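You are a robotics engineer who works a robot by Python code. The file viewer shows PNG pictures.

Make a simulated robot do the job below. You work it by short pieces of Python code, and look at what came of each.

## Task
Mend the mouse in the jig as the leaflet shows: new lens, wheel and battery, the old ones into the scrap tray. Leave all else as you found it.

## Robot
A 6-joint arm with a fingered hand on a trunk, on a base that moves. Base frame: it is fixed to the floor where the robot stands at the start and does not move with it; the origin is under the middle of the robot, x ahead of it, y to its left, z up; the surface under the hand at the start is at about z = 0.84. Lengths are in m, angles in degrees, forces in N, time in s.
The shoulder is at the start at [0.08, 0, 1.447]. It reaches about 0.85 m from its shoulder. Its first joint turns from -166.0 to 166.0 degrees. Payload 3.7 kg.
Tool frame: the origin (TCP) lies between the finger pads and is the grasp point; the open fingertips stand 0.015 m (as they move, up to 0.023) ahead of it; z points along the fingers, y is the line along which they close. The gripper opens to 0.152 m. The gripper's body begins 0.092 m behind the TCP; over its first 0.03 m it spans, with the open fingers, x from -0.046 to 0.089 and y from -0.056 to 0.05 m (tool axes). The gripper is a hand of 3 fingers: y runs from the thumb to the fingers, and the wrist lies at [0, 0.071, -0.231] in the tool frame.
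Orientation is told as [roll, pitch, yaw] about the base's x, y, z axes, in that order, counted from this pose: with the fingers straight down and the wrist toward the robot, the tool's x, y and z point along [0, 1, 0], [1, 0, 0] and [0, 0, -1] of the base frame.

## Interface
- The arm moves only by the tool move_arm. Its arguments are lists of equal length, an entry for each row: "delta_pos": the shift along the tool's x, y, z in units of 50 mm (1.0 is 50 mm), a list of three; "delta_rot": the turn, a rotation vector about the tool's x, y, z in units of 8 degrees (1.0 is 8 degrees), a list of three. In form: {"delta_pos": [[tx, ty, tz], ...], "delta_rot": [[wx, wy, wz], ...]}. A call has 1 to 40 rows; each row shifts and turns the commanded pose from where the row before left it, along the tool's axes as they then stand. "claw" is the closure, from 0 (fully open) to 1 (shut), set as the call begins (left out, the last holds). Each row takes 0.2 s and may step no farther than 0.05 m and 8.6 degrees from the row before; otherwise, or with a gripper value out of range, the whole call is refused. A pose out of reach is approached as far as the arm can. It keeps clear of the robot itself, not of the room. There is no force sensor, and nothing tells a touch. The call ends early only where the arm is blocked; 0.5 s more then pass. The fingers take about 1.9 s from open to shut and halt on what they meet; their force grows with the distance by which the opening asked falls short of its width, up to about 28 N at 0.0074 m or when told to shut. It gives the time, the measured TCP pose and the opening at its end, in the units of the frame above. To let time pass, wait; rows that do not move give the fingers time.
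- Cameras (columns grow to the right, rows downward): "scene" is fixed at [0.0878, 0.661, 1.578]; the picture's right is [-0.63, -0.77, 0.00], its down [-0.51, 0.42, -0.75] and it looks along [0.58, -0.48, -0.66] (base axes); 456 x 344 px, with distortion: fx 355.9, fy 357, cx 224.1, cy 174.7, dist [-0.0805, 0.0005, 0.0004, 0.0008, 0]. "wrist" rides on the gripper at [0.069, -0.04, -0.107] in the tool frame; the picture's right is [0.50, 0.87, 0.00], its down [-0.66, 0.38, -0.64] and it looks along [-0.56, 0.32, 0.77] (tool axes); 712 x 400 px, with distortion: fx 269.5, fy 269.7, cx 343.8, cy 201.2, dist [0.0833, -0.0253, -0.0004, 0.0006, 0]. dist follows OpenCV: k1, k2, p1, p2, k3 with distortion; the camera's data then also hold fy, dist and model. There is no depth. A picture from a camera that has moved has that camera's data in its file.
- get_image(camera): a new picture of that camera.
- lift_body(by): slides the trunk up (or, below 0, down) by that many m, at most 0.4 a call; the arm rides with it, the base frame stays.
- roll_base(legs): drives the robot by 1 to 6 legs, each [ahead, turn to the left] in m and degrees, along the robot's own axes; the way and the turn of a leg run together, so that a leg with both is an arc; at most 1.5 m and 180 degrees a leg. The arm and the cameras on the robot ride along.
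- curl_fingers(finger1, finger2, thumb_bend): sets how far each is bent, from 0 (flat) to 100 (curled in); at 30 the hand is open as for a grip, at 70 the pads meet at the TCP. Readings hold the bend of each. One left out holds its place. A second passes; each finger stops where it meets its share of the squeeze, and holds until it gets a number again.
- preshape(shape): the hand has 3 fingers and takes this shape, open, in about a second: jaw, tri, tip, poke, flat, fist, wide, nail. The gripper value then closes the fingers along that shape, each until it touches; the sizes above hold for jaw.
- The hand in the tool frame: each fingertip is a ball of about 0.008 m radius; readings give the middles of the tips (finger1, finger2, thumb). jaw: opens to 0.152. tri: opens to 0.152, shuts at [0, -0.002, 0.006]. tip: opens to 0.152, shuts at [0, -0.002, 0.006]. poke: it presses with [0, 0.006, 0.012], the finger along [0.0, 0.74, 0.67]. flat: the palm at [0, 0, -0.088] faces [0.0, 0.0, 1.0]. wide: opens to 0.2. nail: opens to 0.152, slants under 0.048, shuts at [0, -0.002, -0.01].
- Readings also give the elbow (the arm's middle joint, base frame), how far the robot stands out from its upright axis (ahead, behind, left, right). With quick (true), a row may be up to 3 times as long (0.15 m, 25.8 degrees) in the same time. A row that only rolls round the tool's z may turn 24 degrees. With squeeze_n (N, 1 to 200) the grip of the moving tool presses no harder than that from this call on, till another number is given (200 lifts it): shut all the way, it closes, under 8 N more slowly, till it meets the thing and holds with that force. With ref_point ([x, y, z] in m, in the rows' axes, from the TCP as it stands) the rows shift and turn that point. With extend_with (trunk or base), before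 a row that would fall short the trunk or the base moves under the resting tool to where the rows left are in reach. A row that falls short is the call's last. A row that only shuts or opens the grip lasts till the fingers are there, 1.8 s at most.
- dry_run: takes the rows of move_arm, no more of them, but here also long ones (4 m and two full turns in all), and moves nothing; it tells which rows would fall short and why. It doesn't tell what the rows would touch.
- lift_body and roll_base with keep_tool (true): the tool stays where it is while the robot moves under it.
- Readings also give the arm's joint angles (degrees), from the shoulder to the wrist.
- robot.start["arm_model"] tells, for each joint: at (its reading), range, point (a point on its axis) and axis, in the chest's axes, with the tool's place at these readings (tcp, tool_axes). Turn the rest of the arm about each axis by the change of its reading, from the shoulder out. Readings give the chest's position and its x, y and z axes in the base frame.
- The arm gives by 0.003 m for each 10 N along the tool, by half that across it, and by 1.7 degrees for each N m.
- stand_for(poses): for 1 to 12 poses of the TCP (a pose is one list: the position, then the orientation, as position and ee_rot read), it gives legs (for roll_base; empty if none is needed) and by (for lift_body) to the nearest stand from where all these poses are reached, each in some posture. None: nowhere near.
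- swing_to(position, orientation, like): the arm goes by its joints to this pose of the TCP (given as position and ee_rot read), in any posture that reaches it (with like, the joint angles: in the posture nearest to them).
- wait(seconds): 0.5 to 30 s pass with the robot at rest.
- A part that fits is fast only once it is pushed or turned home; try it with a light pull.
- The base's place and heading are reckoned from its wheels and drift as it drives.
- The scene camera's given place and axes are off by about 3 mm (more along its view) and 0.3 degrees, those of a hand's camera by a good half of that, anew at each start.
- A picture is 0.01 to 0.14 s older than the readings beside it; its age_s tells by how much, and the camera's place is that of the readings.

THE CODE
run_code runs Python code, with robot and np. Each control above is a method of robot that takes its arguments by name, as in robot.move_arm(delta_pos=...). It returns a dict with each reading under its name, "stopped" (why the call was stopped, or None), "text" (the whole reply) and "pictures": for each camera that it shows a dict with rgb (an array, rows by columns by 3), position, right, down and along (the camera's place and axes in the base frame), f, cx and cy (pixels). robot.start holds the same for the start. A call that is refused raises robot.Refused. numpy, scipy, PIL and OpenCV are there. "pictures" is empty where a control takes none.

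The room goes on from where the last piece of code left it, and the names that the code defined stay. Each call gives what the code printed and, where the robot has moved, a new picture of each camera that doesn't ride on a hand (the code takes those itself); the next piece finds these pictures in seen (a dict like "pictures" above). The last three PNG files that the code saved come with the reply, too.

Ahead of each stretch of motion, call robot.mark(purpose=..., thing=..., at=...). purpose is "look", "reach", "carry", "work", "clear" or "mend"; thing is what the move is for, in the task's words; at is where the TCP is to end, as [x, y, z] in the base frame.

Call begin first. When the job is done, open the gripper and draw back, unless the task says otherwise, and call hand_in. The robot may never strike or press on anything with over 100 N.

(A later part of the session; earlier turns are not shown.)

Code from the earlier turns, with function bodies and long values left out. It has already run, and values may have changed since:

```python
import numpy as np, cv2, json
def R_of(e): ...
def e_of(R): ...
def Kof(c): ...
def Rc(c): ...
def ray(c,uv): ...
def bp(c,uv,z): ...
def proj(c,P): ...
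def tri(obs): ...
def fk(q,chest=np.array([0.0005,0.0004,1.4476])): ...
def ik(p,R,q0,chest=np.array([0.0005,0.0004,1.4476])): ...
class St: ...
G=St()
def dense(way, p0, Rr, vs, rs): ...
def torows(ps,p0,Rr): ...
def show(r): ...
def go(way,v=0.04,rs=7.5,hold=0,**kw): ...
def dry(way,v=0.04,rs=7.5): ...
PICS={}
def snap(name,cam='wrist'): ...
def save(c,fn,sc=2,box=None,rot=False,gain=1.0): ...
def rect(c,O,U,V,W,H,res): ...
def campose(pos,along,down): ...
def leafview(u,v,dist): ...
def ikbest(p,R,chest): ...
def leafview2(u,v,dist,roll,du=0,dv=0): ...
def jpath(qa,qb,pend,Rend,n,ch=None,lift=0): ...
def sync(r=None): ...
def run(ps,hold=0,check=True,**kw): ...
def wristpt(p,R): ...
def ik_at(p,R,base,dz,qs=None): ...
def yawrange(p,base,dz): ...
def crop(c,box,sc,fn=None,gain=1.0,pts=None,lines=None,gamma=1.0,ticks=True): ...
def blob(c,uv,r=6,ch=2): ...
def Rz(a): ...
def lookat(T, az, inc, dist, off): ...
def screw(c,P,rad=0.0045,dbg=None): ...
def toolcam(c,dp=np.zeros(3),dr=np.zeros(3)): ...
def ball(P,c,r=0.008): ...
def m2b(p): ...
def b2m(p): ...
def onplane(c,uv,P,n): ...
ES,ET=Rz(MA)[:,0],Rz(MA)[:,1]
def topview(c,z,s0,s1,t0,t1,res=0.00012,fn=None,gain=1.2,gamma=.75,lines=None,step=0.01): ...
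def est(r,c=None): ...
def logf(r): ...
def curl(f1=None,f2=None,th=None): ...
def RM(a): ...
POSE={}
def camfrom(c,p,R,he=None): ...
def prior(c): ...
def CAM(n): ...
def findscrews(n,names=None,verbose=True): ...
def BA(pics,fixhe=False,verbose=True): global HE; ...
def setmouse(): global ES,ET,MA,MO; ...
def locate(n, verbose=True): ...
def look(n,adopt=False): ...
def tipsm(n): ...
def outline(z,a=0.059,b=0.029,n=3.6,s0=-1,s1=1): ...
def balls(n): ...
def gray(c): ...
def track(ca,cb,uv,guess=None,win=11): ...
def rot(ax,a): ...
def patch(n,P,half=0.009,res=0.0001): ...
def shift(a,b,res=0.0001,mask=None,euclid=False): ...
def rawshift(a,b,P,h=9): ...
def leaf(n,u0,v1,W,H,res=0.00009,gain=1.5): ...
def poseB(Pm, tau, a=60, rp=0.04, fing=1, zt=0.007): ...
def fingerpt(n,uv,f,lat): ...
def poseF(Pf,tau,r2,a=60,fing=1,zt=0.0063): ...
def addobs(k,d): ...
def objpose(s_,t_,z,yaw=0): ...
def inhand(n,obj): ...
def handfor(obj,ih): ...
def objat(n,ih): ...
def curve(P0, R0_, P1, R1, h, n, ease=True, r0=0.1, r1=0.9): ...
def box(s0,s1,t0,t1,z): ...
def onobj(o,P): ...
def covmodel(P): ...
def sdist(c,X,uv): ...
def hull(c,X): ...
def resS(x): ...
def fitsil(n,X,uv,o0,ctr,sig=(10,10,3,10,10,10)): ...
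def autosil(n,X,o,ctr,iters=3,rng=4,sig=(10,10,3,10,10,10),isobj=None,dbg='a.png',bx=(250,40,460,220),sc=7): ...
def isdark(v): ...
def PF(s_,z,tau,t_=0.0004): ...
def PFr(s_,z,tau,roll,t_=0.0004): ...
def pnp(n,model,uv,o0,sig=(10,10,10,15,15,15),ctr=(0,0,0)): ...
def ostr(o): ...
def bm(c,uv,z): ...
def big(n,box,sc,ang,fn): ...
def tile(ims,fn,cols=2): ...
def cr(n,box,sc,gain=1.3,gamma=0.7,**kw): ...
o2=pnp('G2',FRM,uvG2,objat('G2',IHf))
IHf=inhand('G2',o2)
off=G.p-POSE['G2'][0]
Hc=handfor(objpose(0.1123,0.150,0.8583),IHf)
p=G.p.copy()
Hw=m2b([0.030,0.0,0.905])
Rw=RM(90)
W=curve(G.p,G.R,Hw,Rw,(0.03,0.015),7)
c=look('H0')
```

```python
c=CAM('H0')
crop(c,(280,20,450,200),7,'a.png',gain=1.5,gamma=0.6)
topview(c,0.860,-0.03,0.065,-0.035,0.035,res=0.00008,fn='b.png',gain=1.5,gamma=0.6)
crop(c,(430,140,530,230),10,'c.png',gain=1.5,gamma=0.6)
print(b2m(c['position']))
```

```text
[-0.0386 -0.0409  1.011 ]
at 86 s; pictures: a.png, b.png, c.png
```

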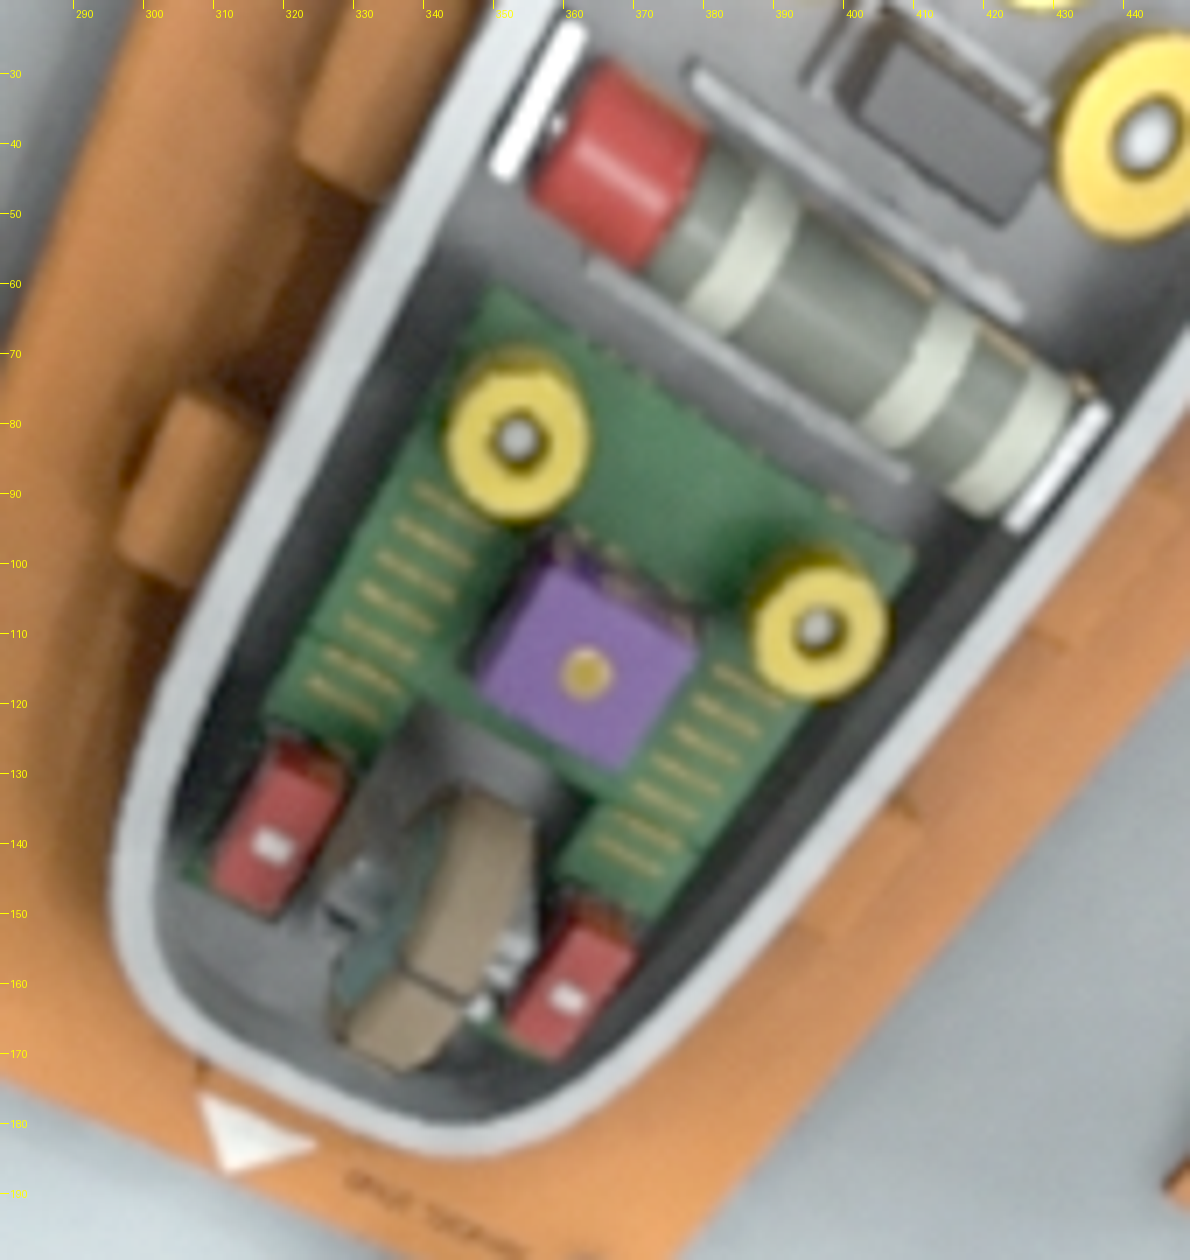

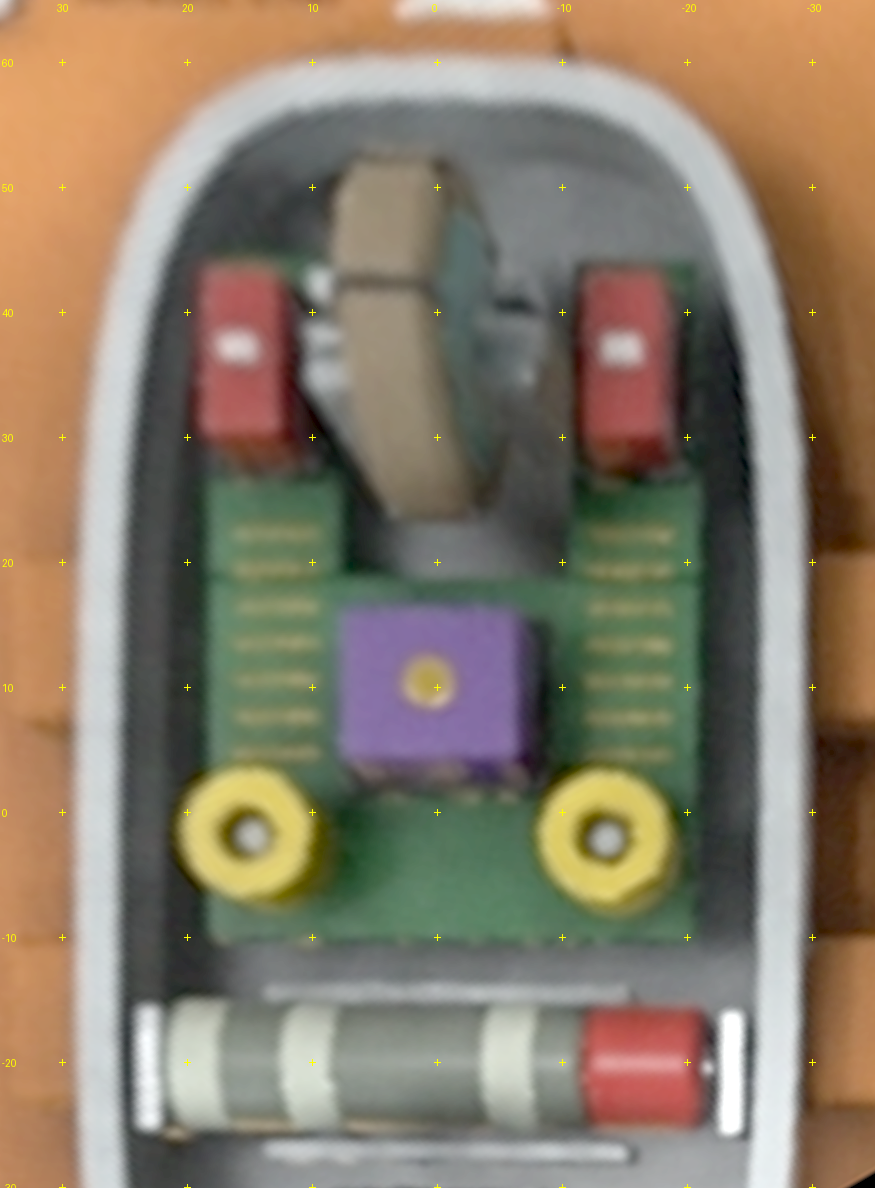

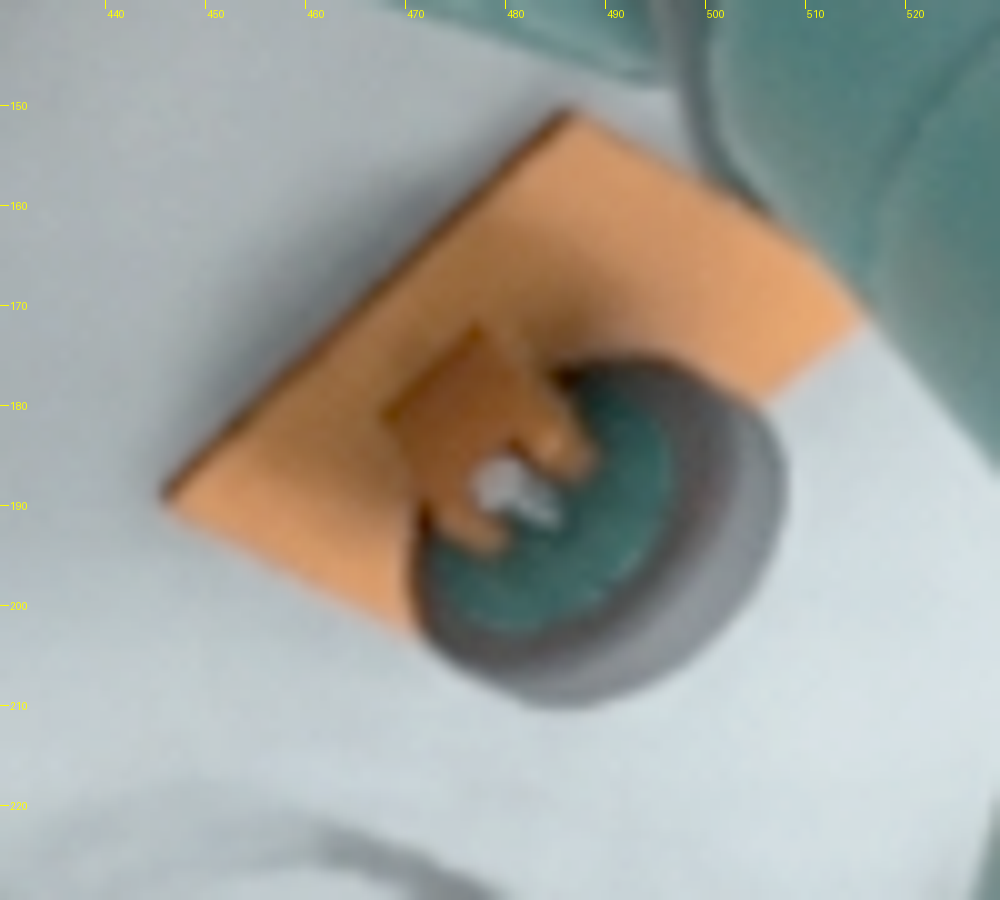

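```python
def circ(ctr,R,ax='z',n=40,a0=0,a1=360):
    a=np.radians(np.linspace(a0,a1,n)); ctr=np.array(ctr,float)
    if ax=='z': P=np.c_[np.cos(a),np.sin(a),0*a]
    elif ax=='t': P=np.c_[np.cos(a),0*a,np.sin(a)]
    else: P=np.c_[0*a,np.cos(a),np.sin(a)]
    return m2b(ctr+R*P)
def wheelL(s0,t0,z0,R=0.012,w=0.007,Rh=0.0093):
    return [circ((s0,t0-w/2,z0),R,'t'),circ((s0,t0+w/2,z0),R,'t'),circ((s0,t0-w/2,z0),Rh,'t'),m2b(np.array([[s0,t0-0.009,z0],[s0,t0+0.009,z0]]))]
c=CAM('H0')
L=wheelL(0.0372,-0.0002,0.8625)
crop(c,(305,115,375,185),16,'a.png',gain=1.8,gamma=0.6,lines=L)
crop(c,(305,115,375,185),16,'b.png',gain=1.8,gamma=0.6)
L2=wheelL(0.0157,0.1105,0.8564)
tile([cr('H0',(460,165,520,225),9,lines=L2),cr('G0',(390,0,470,60),8,lines=L2),cr('F1',(340,235,400,295),9,lines=L2),cr('G0',(390,0,470,60),8)],'c.png')
```

```text
at 86 s; pictures: a.png, b.png, c.png
```

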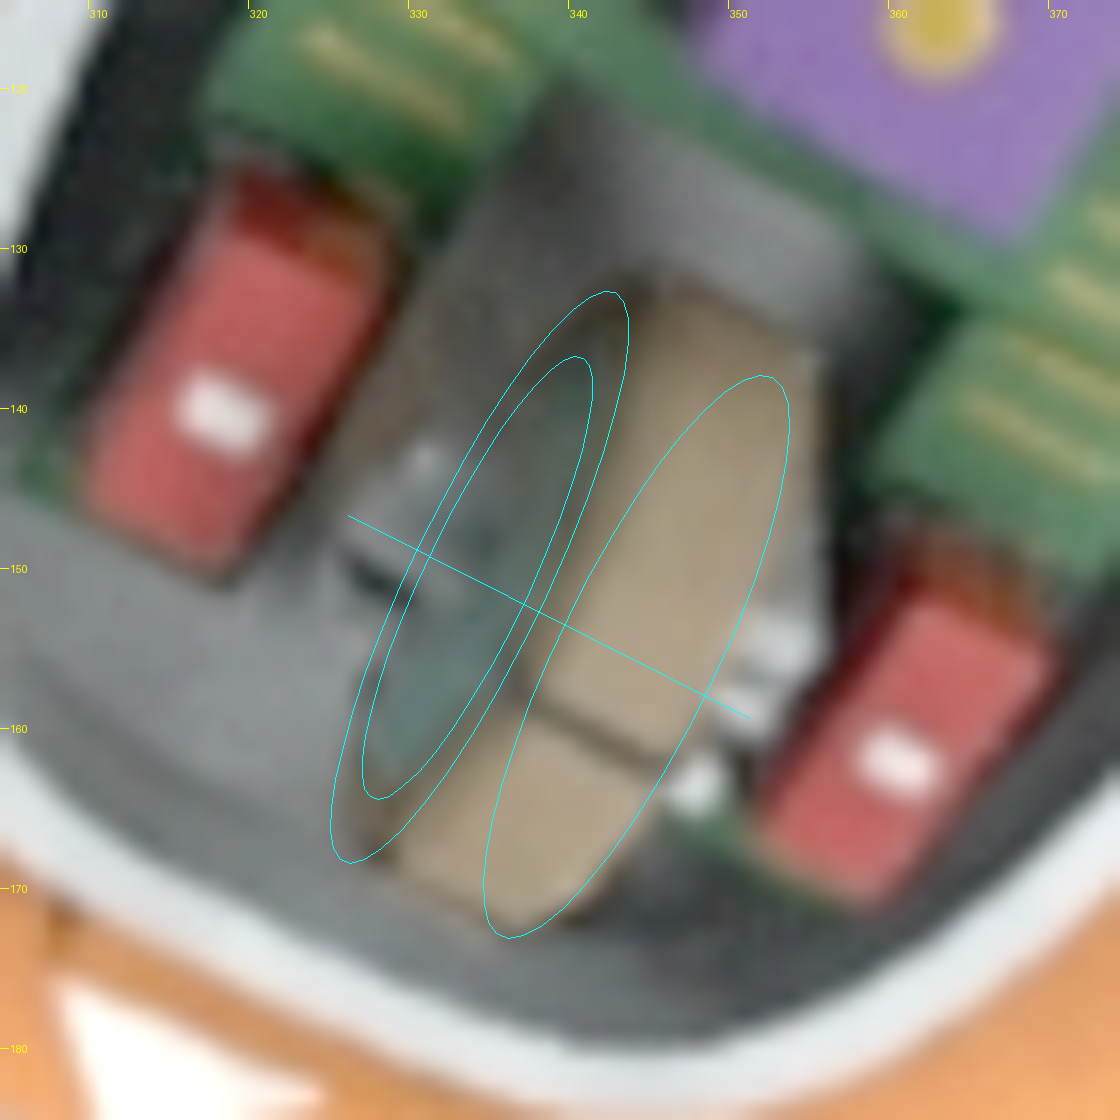

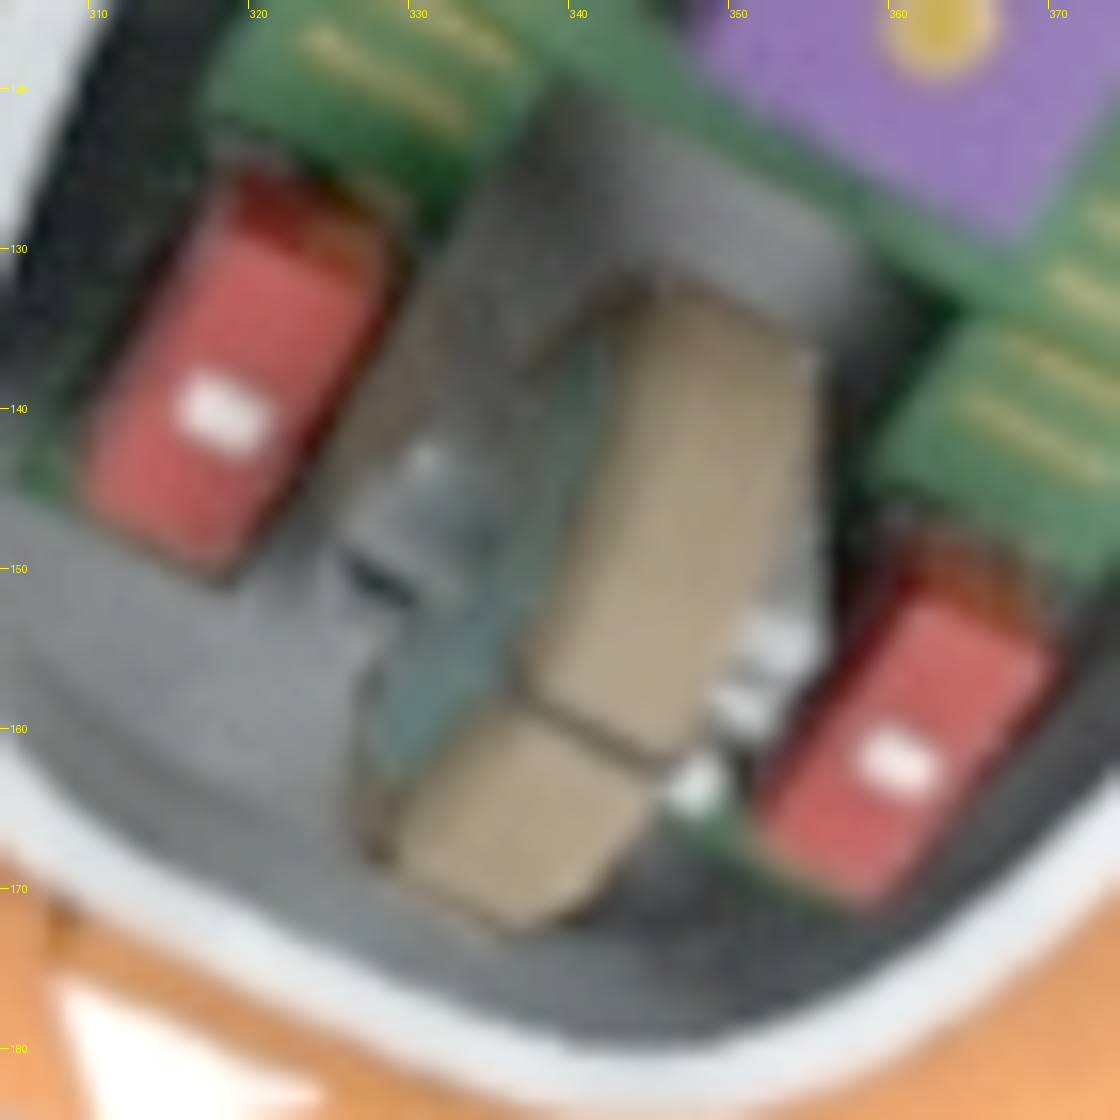

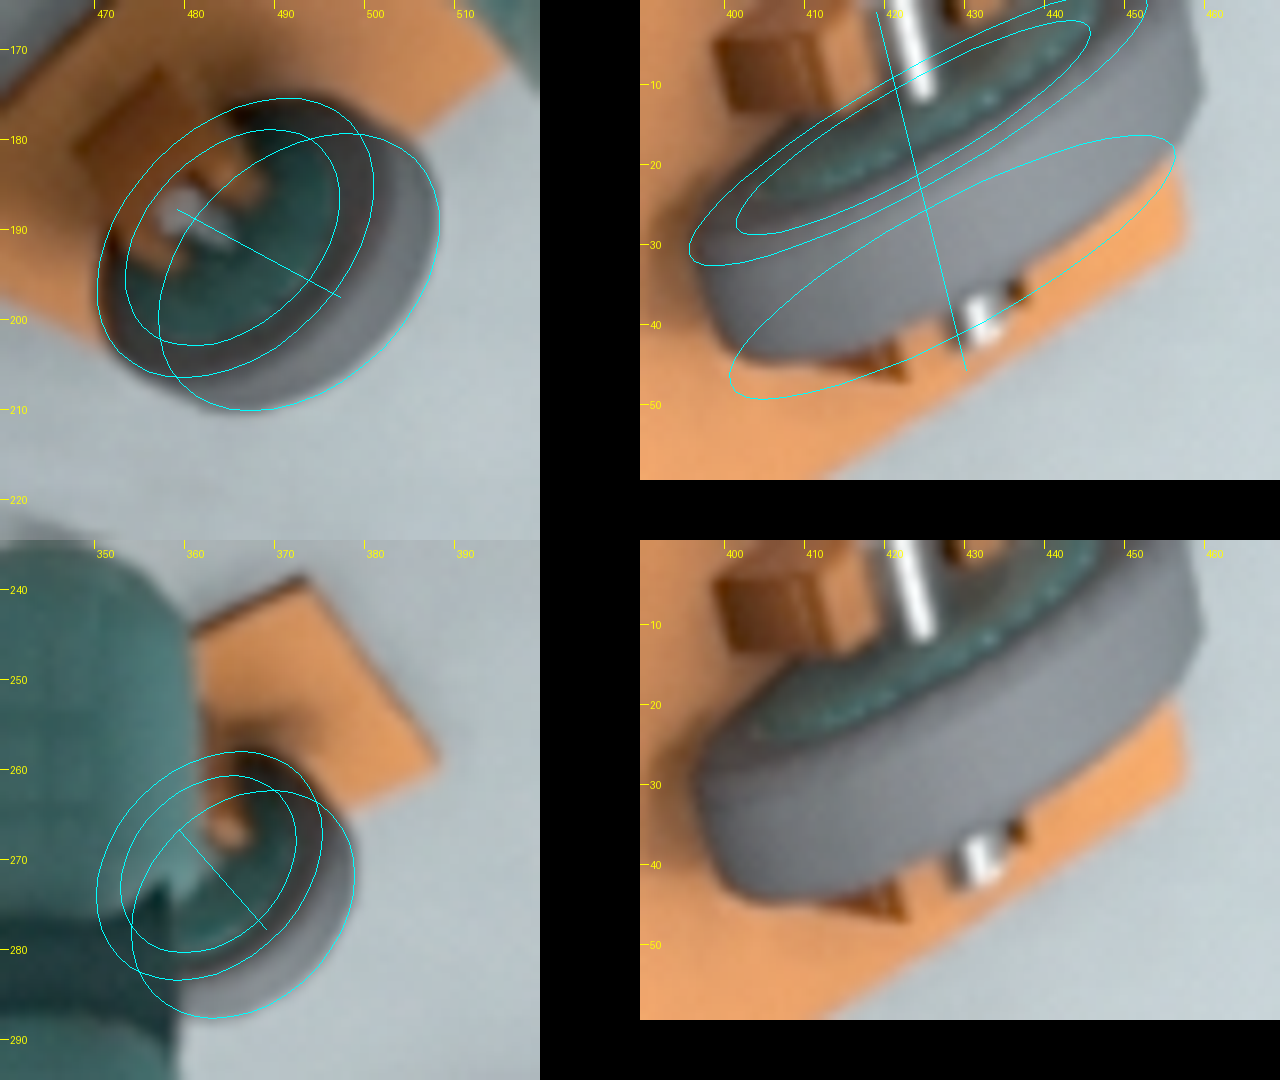

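```python
G.p,G.R=POSE['H0'][0].copy(),POSE['H0'][1].copy()
def RMt(a,pitch=0,roll=0):  # pitch about +t (nose down), roll about +s (left side up)
    return rot(ET,pitch)@rot(ES,roll)@RM(a)
def pose_at(Pm,R,off): # put tool-frame point off at mouse-frame point Pm
    return (m2b(Pm)-R@np.array(off,float),R)
Rw=RMt(90,3)
PW=pose_at([0.037,0.0003,0.8707],Rw,[0,0.0106,0.0063])
print(b2m(PW[0]), e_of(Rw))
Hh=(PW[0]+[0,0,0.012],Rw)
W=curve(G.p,G.R,Hh[0],Hh[1],(0.0,0.006),5)
r=run(W,claw=0.735,squeeze_n=8,hold=1)
c=look('H1'); print(tipsm('H1'))
save(c,'a.png')
crop(c,(260,100,440,280),6,'b.png',gain=1.5,gamma=0.6,lines=wheelL(0.037,0,0.863))
```

```text
[ 0.0373 -0.0103  0.877 ] [  3.       0.     100.3898]
t 87.9 pos [0.6092, 0.0644, 0.8892] rot [3.0, 0.0, 100.3] w 0.0402 q [56.1, 19.5, 0.0, 74.3, -39.0, -84.9, -106.6] chest 1.4486 stopped None
  err mm [1.8 0.4 0.2] deg [-0.    0.   -0.09] tips [[0.0219, 0.0121, 0.005], [-0.0226, 0.0117, 0.0056], [0.0001, -0.028, 0.0047]] bend [61.0, 62.0, 59.0]
H1 {'jFL': array([-1. ,  0.6]), 'r1': array([-1.3,  0.5])}
 located H1 corr [-0.8  0.2 -0.   0.2  0.3  0.8] cost 2.4 mouse frame [ 0.0383 -0.01    0.8893] rot [ 2.89 -0.09 89.99] off G [0.9 0.4 0.4]
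[[ 0.0162  0.0021  0.8855]
 [ 0.0606  0.0017  0.8826]
 [ 0.0379 -0.038   0.8846]]
at 88 s; pictures: scene, a.png, b.png
```

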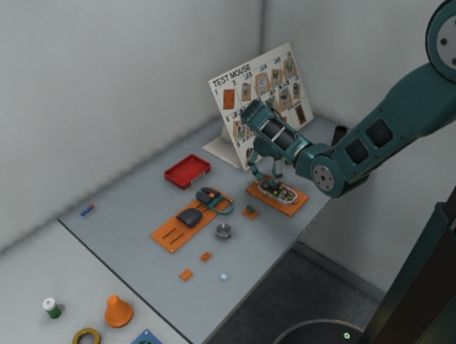

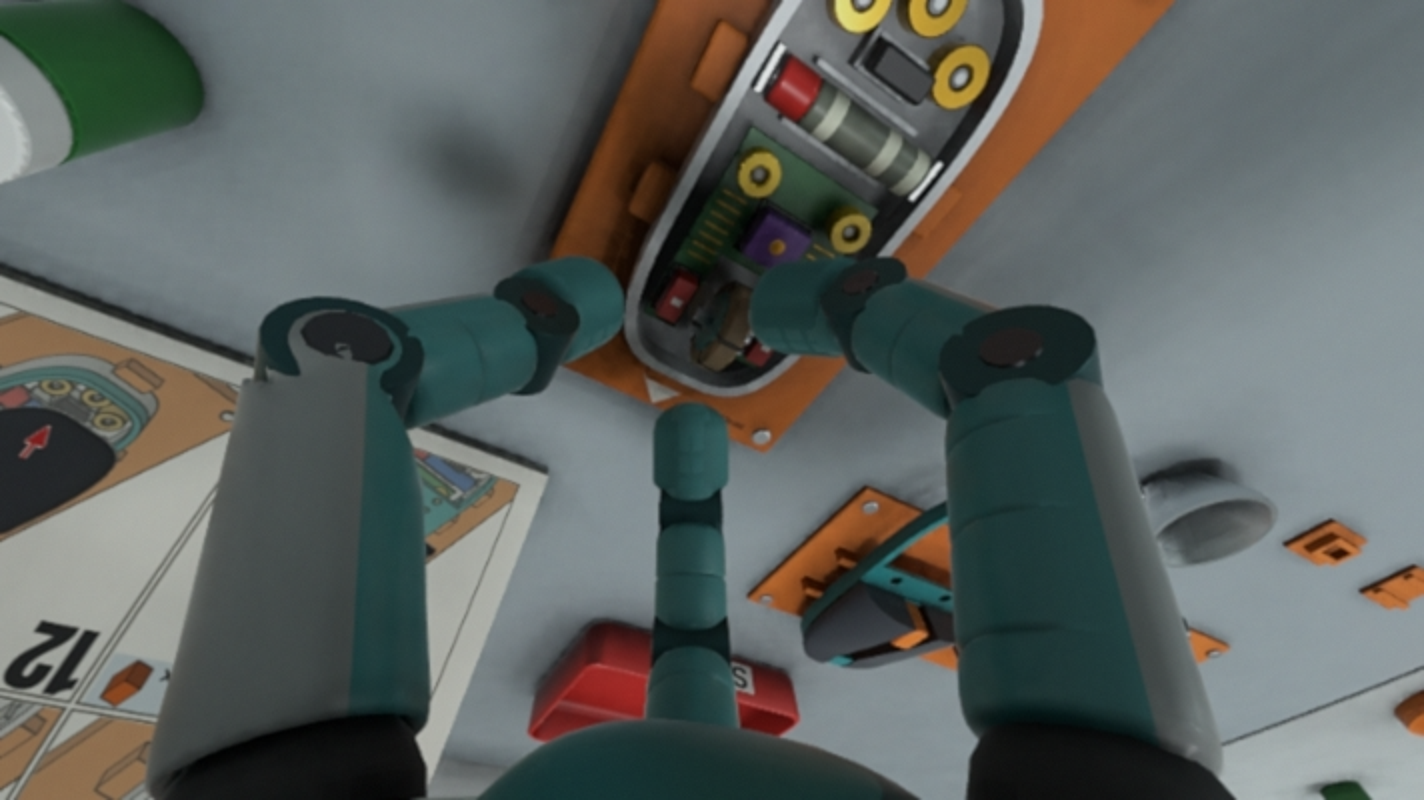

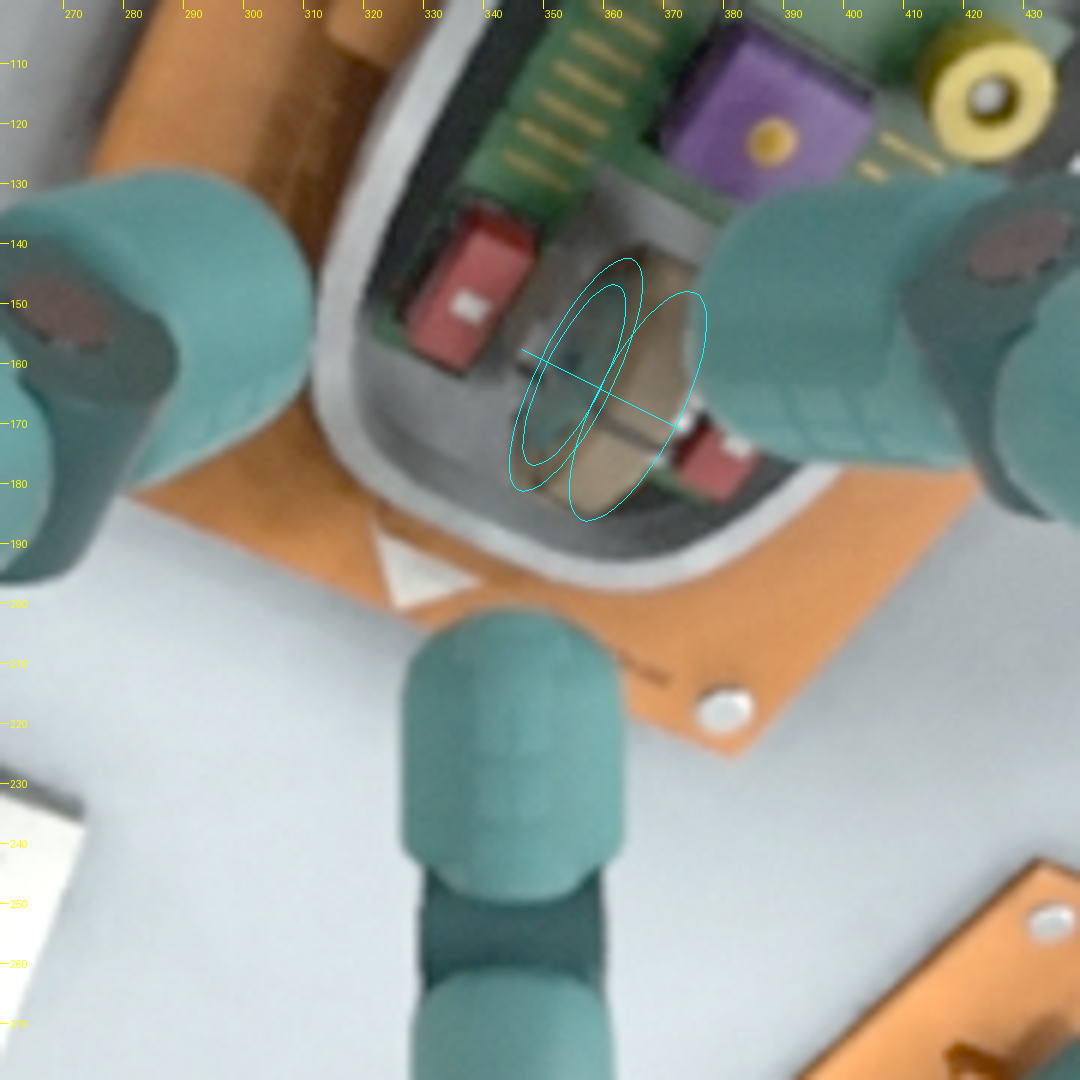

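```python
def sph(c,P,r,n=40):
    d=np.array(P)-c['position']; D=np.linalg.norm(d); d/=D
    u=np.cross(d,[0.3,0.5,0.8]); u/=np.linalg.norm(u); v=np.cross(d,u)
    a=np.linspace(0,2*np.pi,n); rr=r*np.sqrt(1-(r/D)**2)
    return np.array(P)-d*r*r/D+rr*(np.outer(np.cos(a),u)+np.outer(np.sin(a),v))
c=CAM('H1'); T=m2b(tipsm('H1'))
crop(c,(230,100,470,280),5,'b.png',gain=1.5,gamma=0.6,lines=[sph(c,t,0.008) for t in T])
```

```text
at 88 s; pictures: b.png
```

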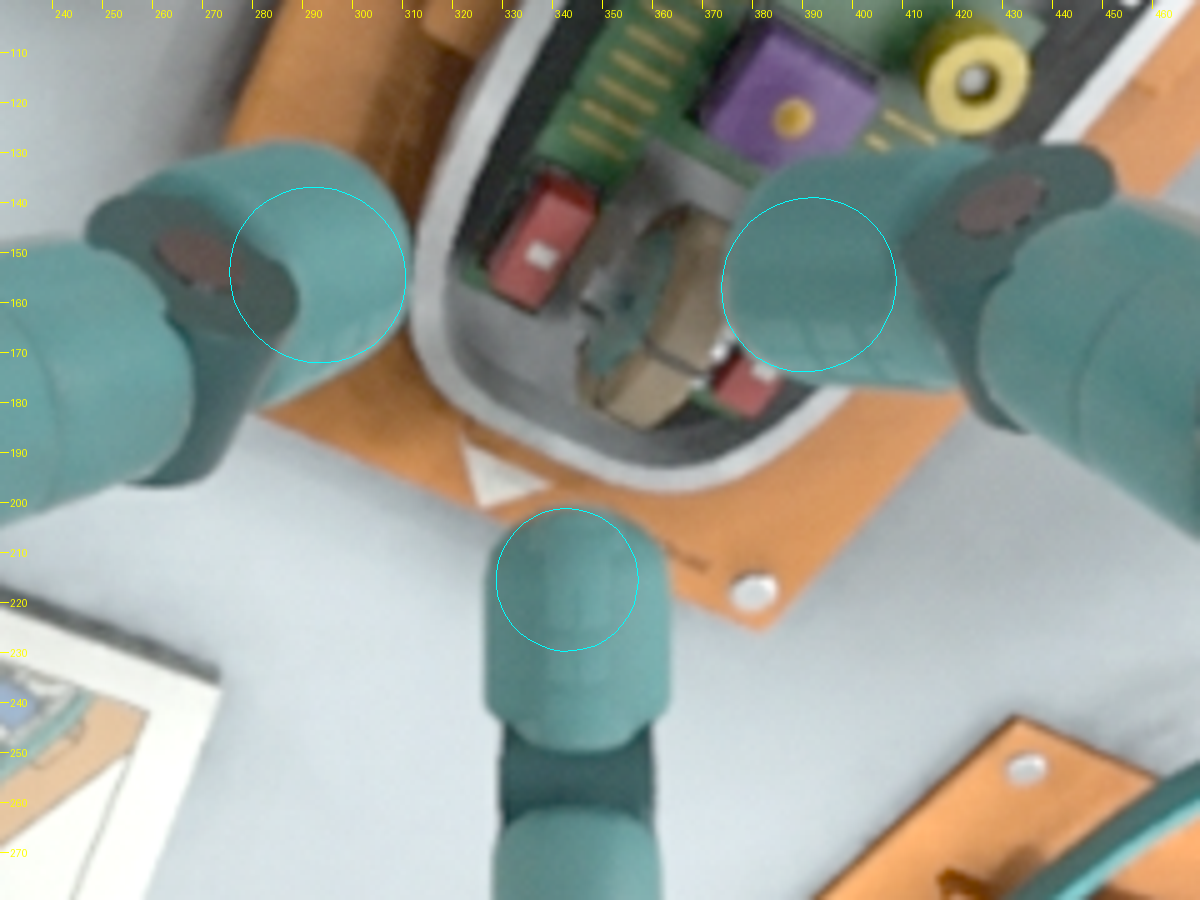

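```python
G.p,G.R=POSE['H1'][0].copy(),POSE['H1'][1].copy()
p=G.p+ES*(-0.0014)+[0,0,-0.0135]
r=run([(G.p+ES*(-0.001)+[0,0,-0.007],G.R),(p+[0,0,0.002],G.R),(p,G.R)],hold=1)
c=look('H2'); print(tipsm('H2'))
r=curl(f1=68,f2=68)
c=look('H3'); print(tipsm('H3'))
tile([cr('H2',(290,110,430,250),5,lines=wheelL(0.037,0,0.863)),cr('H3',(290,110,430,250),5,lines=wheelL(0.037,0,0.863))],'a.png')
```

```text
t 88.8 pos [0.6074, 0.0646, 0.8777] rot [3.0, -0.1, 100.4] w 0.0406 q [56.1, 19.6, 0.0, 71.4, -39.2, -82.8, -104.9] chest 1.4475 stopped None
  err mm [0.5 0.4 1.9] deg [-0.01  0.11  0.02] tips [[0.0247, 0.0138, 0.0052], [-0.0244, 0.014, 0.0055], [-0.0001, -0.0274, 0.0058]] bend [60.0, 60.0, 59.0]
H2 {'jFL': array([-0.4, -1.3])}
 located H2 corr [ 0.2  0.5  0.6  0.4 -0.2 -0. ] cost 2.2 mouse frame [ 0.0372 -0.0096  0.8771] rot [ 2.92 -0.15 90.02] off G [0.2 0.5 1.3]
[[ 0.0123  0.0042  0.8732]
 [ 0.0613  0.0044  0.8704]
 [ 0.037  -0.037   0.8713]]
t 90.1 pos [0.6086, 0.0666, 0.8783] rot [3.0, 0.2, 100.5] w 0.0325 q [55.9, 19.8, 0.0, 71.3, -39.4, -82.9, -104.9] chest 1.4474 stopped None
  err mm [1.7 2.4 2.5] deg [-0.3   0.05  0.12] tips [[0.0232, 0.0128, 0.0058], [-0.0183, 0.0094, 0.007], [-0.0001, -0.0274, 0.0058]] bend [60.0, 63.0, 59.0]
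[(60.0, np.float64(0.0265), 0.0058), (63.0, np.float64(0.0206), 0.007), (59.0, np.float64(0.0274), 0.0058)]
H3 {'jFL': array([1.4, 0.2])}
 located H3 corr [ 0.5 -0.6 -0.1 -0.2 -0.1 -0.4] cost 2.3 mouse frame [ 0.0393 -0.0089  0.8777] rot [ 2.97  0.13 90.1 ] off G [2.2 1.6 1.9]
[[ 0.0159  0.0038  0.8731]
 [ 0.0572  0.0005  0.8698]
 [ 0.0392 -0.0363  0.872 ]]
at 90 s; pictures: scene, a.png
```

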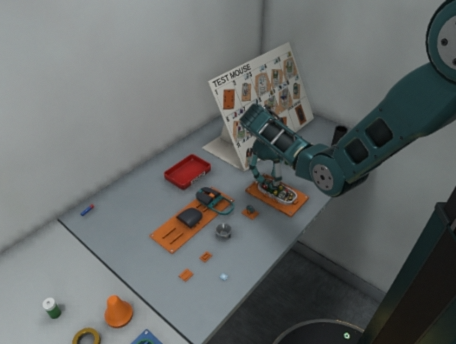

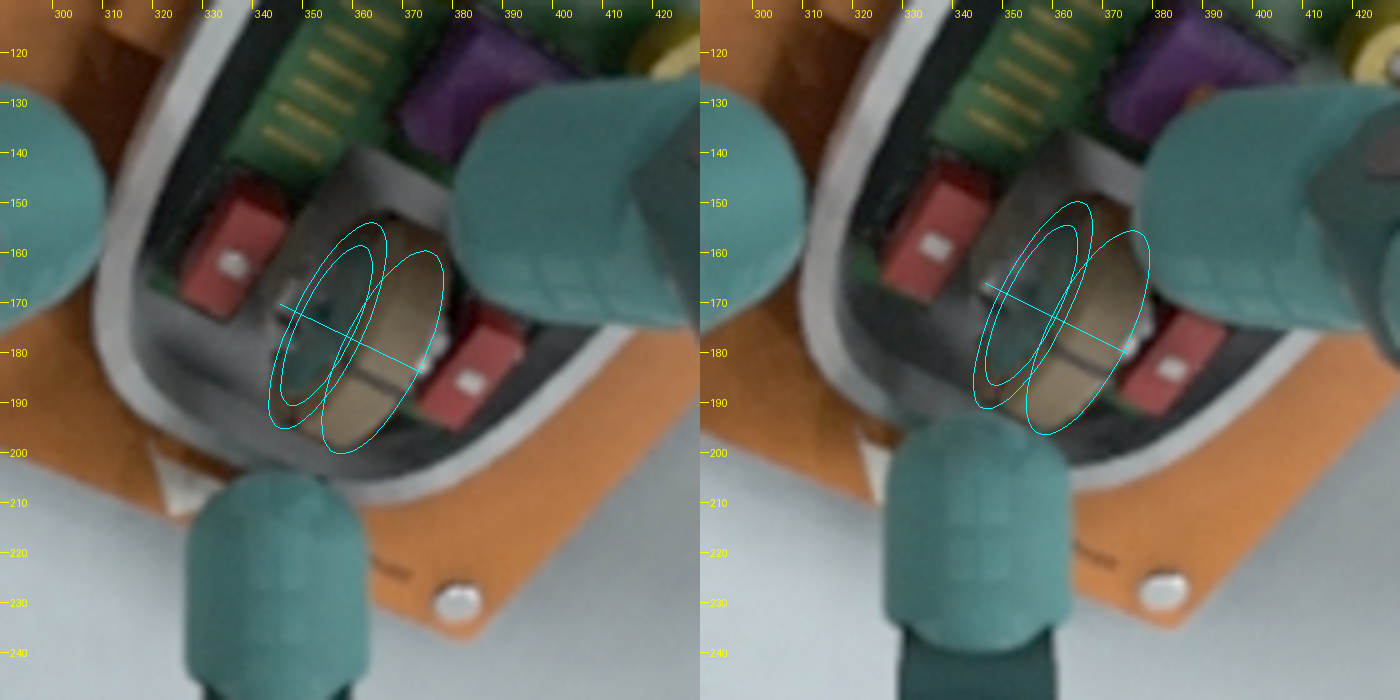

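```python
r=run([(G.p+[0,0,0.0021],G.R)],hold=3)
c=look('H4'); print(tipsm('H4'))
tile([cr('H3',(290,110,430,250),5,lines=wheelL(0.037,0,0.863)),cr('H4',(290,110,430,250),5,lines=wheelL(0.037,0,0.863))],'a.png')
```

```text
t 91.4 pos [0.609, 0.0643, 0.8792] rot [3.2, 0.1, 100.4] w 0.0318 q [55.9, 19.7, 0.0, 71.8, -39.5, -83.3, -105.1] chest 1.4474 stopped None
  err mm [2.1 0.1 1.3] deg [-0.24  0.27  0.02] tips [[0.0215, 0.0125, 0.0073], [-0.0187, 0.011, 0.01], [-0.0001, -0.0274, 0.0058]] bend [60.0, 62.0, 59.0]
H4 {'jFL': array([-0.3,  0.7])}
 located H4 corr [-0.4 -0.1 -0.3 -0.2  0.2  0.2] cost 0.8 mouse frame [ 0.0384 -0.0094  0.8789] rot [ 3.14  0.15 90.01] off G [1.3 0.9 1. ]
[[ 0.0165  0.0031  0.8728]
 [ 0.0565  0.0016  0.8679]
 [ 0.0382 -0.0368  0.8732]]
at 91 s; pictures: scene, a.png
```

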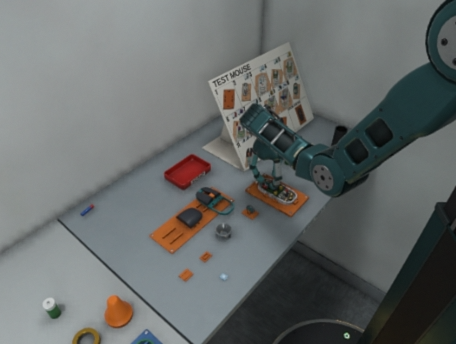

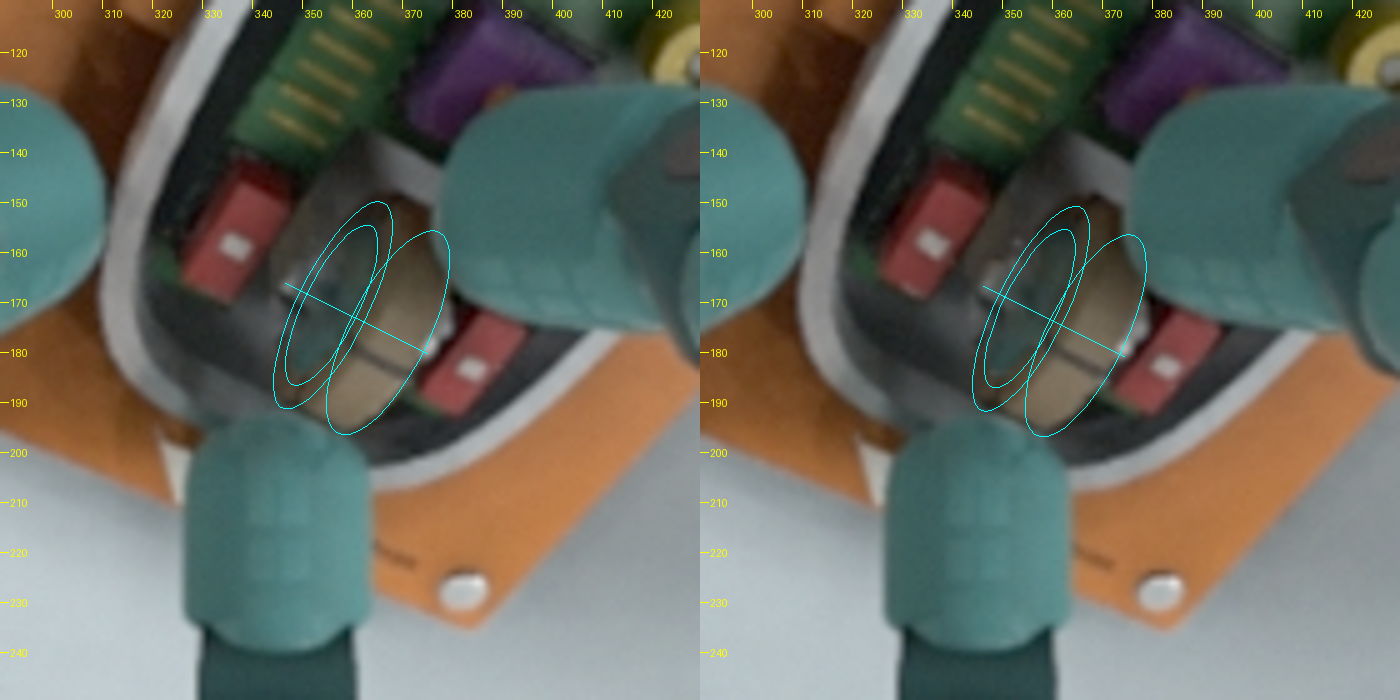

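```python
def about(P,R,C,ax,deg):
    Q=rot(ax,deg); return (C+Q@(P-C),Q@R)
C=m2b([0.0565,0.001,0.869])
W=[about(G.p,G.R,C,ET,d) for d in (1.5,3.0)]
r=run(W,hold=3)
c=look('H5'); print(tipsm('H5'))
tile([cr('H4',(290,110,430,250),5,lines=wheelL(0.037,0,0.863)),cr('H5',(290,110,430,250),5,lines=wheelL(0.037,0,0.863))],'a.png')
```

```text
t 92.8 pos [0.6098, 0.0658, 0.881] rot [6.0, 0.0, 100.4] w 0.031 q [55.5, 22.0, 0.0, 68.1, -40.0, -84.5, -105.7] chest 1.4481 stopped None
  err mm [2.4 1.5 2. ] deg [-0.1   0.09  0.03] tips [[0.0205, 0.0116, 0.0084], [-0.0183, 0.0097, 0.0092], [-0.0001, -0.0274, 0.0058]] bend [61.0, 63.0, 60.0]
H5 {'jFL': array([-1.1,  0.1]), 'r1': array([-1.2, -0.1])}
 located H5 corr [-0.6  0.4  0.2  0.5  0.1  0.6] cost 1.9 mouse frame [ 0.0392 -0.0095  0.8803] rot [ 5.92 -0.06 90.04] off G [1.6 0.8 1.3]
[[ 0.0179  0.0021  0.8741]
 [ 0.0564  0.0002  0.8693]
 [ 0.0387 -0.0369  0.8745]]
at 93 s; pictures: scene, a.png
```

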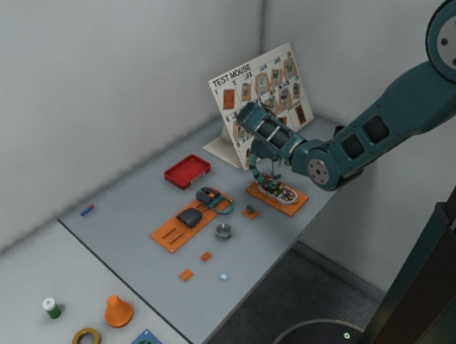

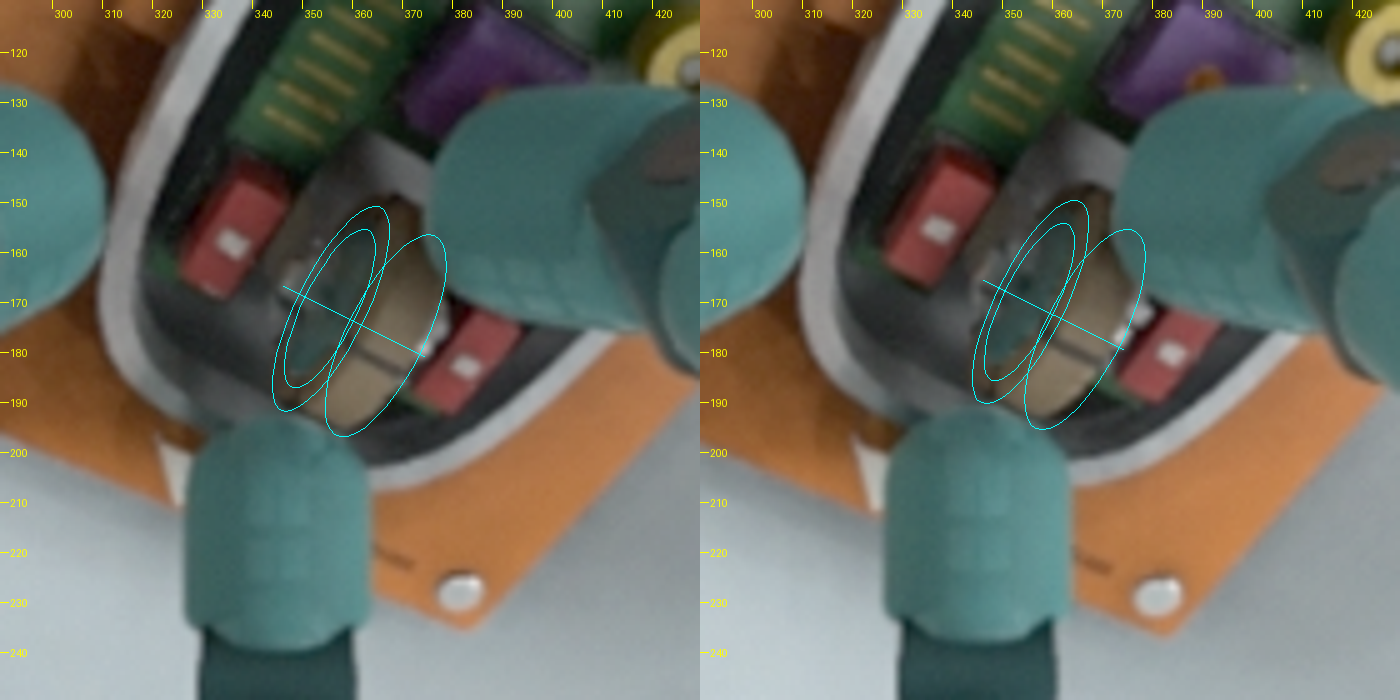

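```python
robot.mark(purpose='work',thing='old wheel',at=[float(x) for x in G.p+[0,0,0.02]])
p=G.p.copy()
r=run([(p+[0,0,0.003],G.R),(p+[0,0,0.007],G.R)],hold=1)
c=look('H6'); print(tipsm('H6'))
tile([cr('H5',(290,110,430,250),5,lines=wheelL(0.037,0,0.863)),cr('H6',(290,110,430,250),5,lines=wheelL(0.037,0,0.863)+[outline(0.860)])],'a.png')
```

```text
t 94.0 pos [0.6099, 0.0653, 0.8847] rot [6.2, 0.0, 100.5] w 0.0293 q [55.6, 21.9, 0.0, 69.6, -40.0, -85.7, -106.9] chest 1.4481 stopped None
  err mm [ 2.5  1.  -1.3] deg [-0.14  0.29  0.13] tips [[0.0186, 0.0109, 0.0096], [-0.0179, 0.0105, 0.0088], [0.0005, -0.029, 0.0058]] bend [62.0, 63.0, 60.0]
H6 {'jFL': array([0.2, 0.9]), 'r1': array([-0.4,  0.6])}
 located H6 corr [-0.4 -0.4 -0.2  0.1  0.2  0.5] cost 2.4 mouse frame [ 0.0387 -0.0098  0.885 ] rot [ 6.15 -0.06 90.11] off G [ 1.3  0.5 -1. ]
[[ 0.0192  0.0011  0.8775]
 [ 0.0556  0.0007  0.8743]
 [ 0.0377 -0.0388  0.8793]]
at 94 s; pictures: scene, a.png
```

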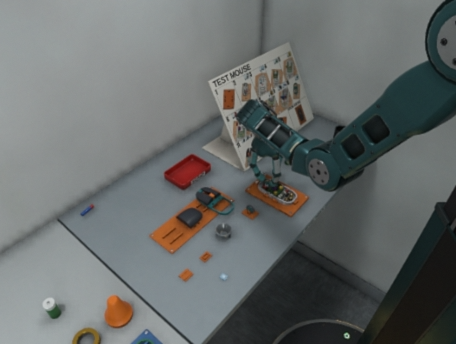

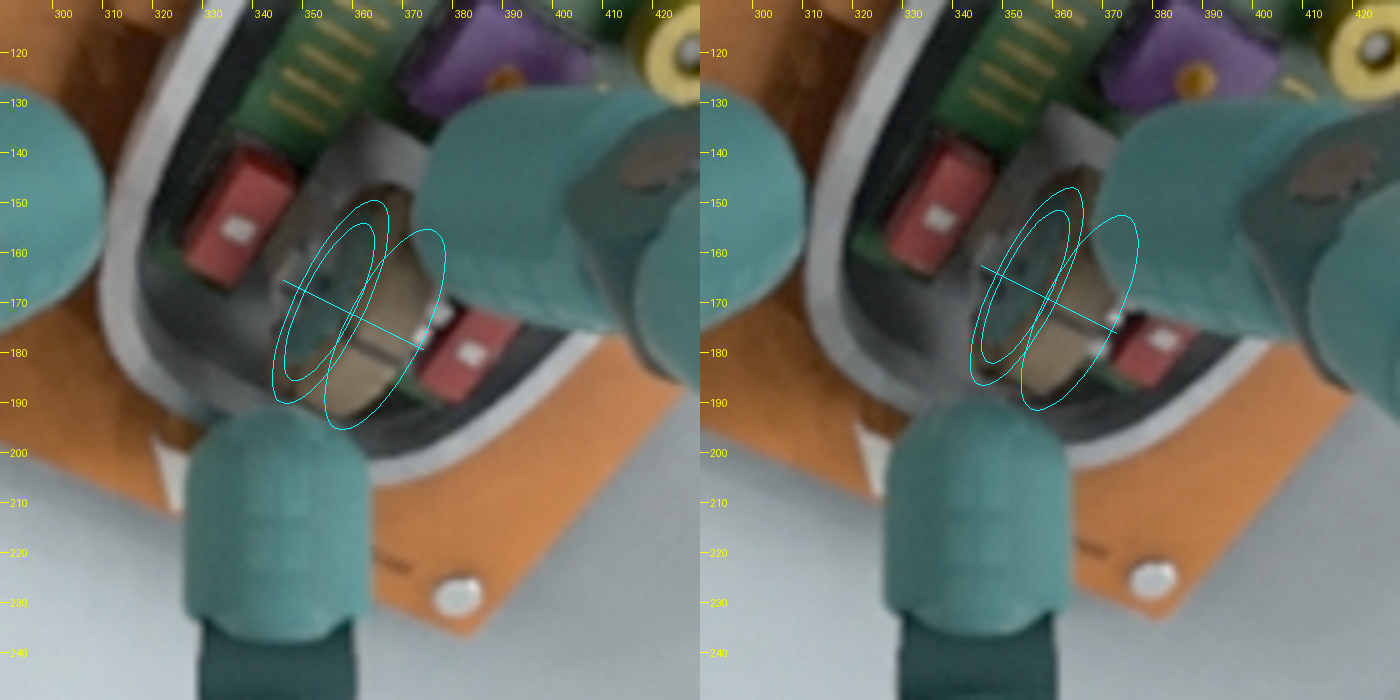

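```python
def blob(n,uv,r=4,f=None):
    im=PICS[n]['rgb'].astype(float); u,v=int(round(uv[0])),int(round(uv[1]))
    P=im[v-r:v+r+1,u-r:u+r+1]; w=f(P) if f else P.min(2)
    w=np.clip(w-(w.min()+w.max())/2,0,None); yy,xx=np.mgrid[v-r:v+r+1,u-r:u+r+1]
    return np.array([(w*xx).sum()/w.sum(),(w*yy).sum()/w.sum()])
for n in ['H0','H1','H2','H3','H4','H5','H6']:
    c=CAM(n); out=[]
    for P in ([0.0358,-0.0153,0.863],[0.0358,0.0148,0.863],[-0.0028,-0.0142,0.8634],[-0.0466,0.0,0.859]):
        uv=proj(c,m2b(P))[0]
        if not(6<uv[1]<390): out.append(None); continue
        uv=blob(n,uv,4); uv=blob(n,uv,3); out.append(np.round(bm(c,uv,P[2])[:2]*1000,1))
    print(n,out)
print(G.last['text'])
crop(CAM('H6'),(310,125,410,215),12,'a.png',gain=1.8,gamma=0.6)
```

```text
H0 [array([ 35.6, -15.4]), array([35.7, 14.9]), array([ -3. , -14.2]), None]
H1 [array([ 35.6, -15.7]), array([35.7, 14.8]), array([ -3. , -14.7]), None]
H2 [array([ 35.2, -15.9]), array([35.5, 14.6]), array([ -3.2, -14.9]), None]
H3 [array([ 35.8, -15.8]), array([36.3, 14.6]), array([ -2.8, -14.4]), None]
H4 [array([ 35.3, -16.2]), array([35.9, 14. ]), array([ -2.9, -14.5]), None]
H5 [array([ 34.1, -16.3]), array([34.9, 14.2]), array([ -4. , -14.4]), None]
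H6 [array([ 34.4, -15.9]), array([35.1, 14.3]), array([ -3.4, -14.1]), None]
clock: 94.0
position: [0.6099, 0.0653, 0.8847]
ee_rot: [6.2, 0.0, 100.5]
grip_width: 0.0293
shape: fingers
bend: [62.0, 63.0, 60.0]
fingertips: [[0.0186, 0.0109, 0.0096], [-0.0179, 0.0105, 0.0088], [0.0005, -0.029, 0.0058]]
joint angles: [55.6, 21.9, 0.0, 69.6, -40.0, -85.7, -106.9]
elbow: [0.3592, 0.1604, 1.1465]
joints allow a turn about the tool's z of: [70.0, -60.0]
trunk travel left (down, up): [-0.808, 0.032]
robot x, y, heading: [0.1471, 0.1151, 50.4]
stands out: [0.38, 0.268, 0.304, 0.451]
chest position: [0.1488, 0.1141, 1.4481]
chest axes: [[0.6378, 0.7702, 0.0001], [-0.7702, 0.6378, 0.0001], [0.0, -0.0001, 1.0]]
at 94 s; pictures: a.png
```

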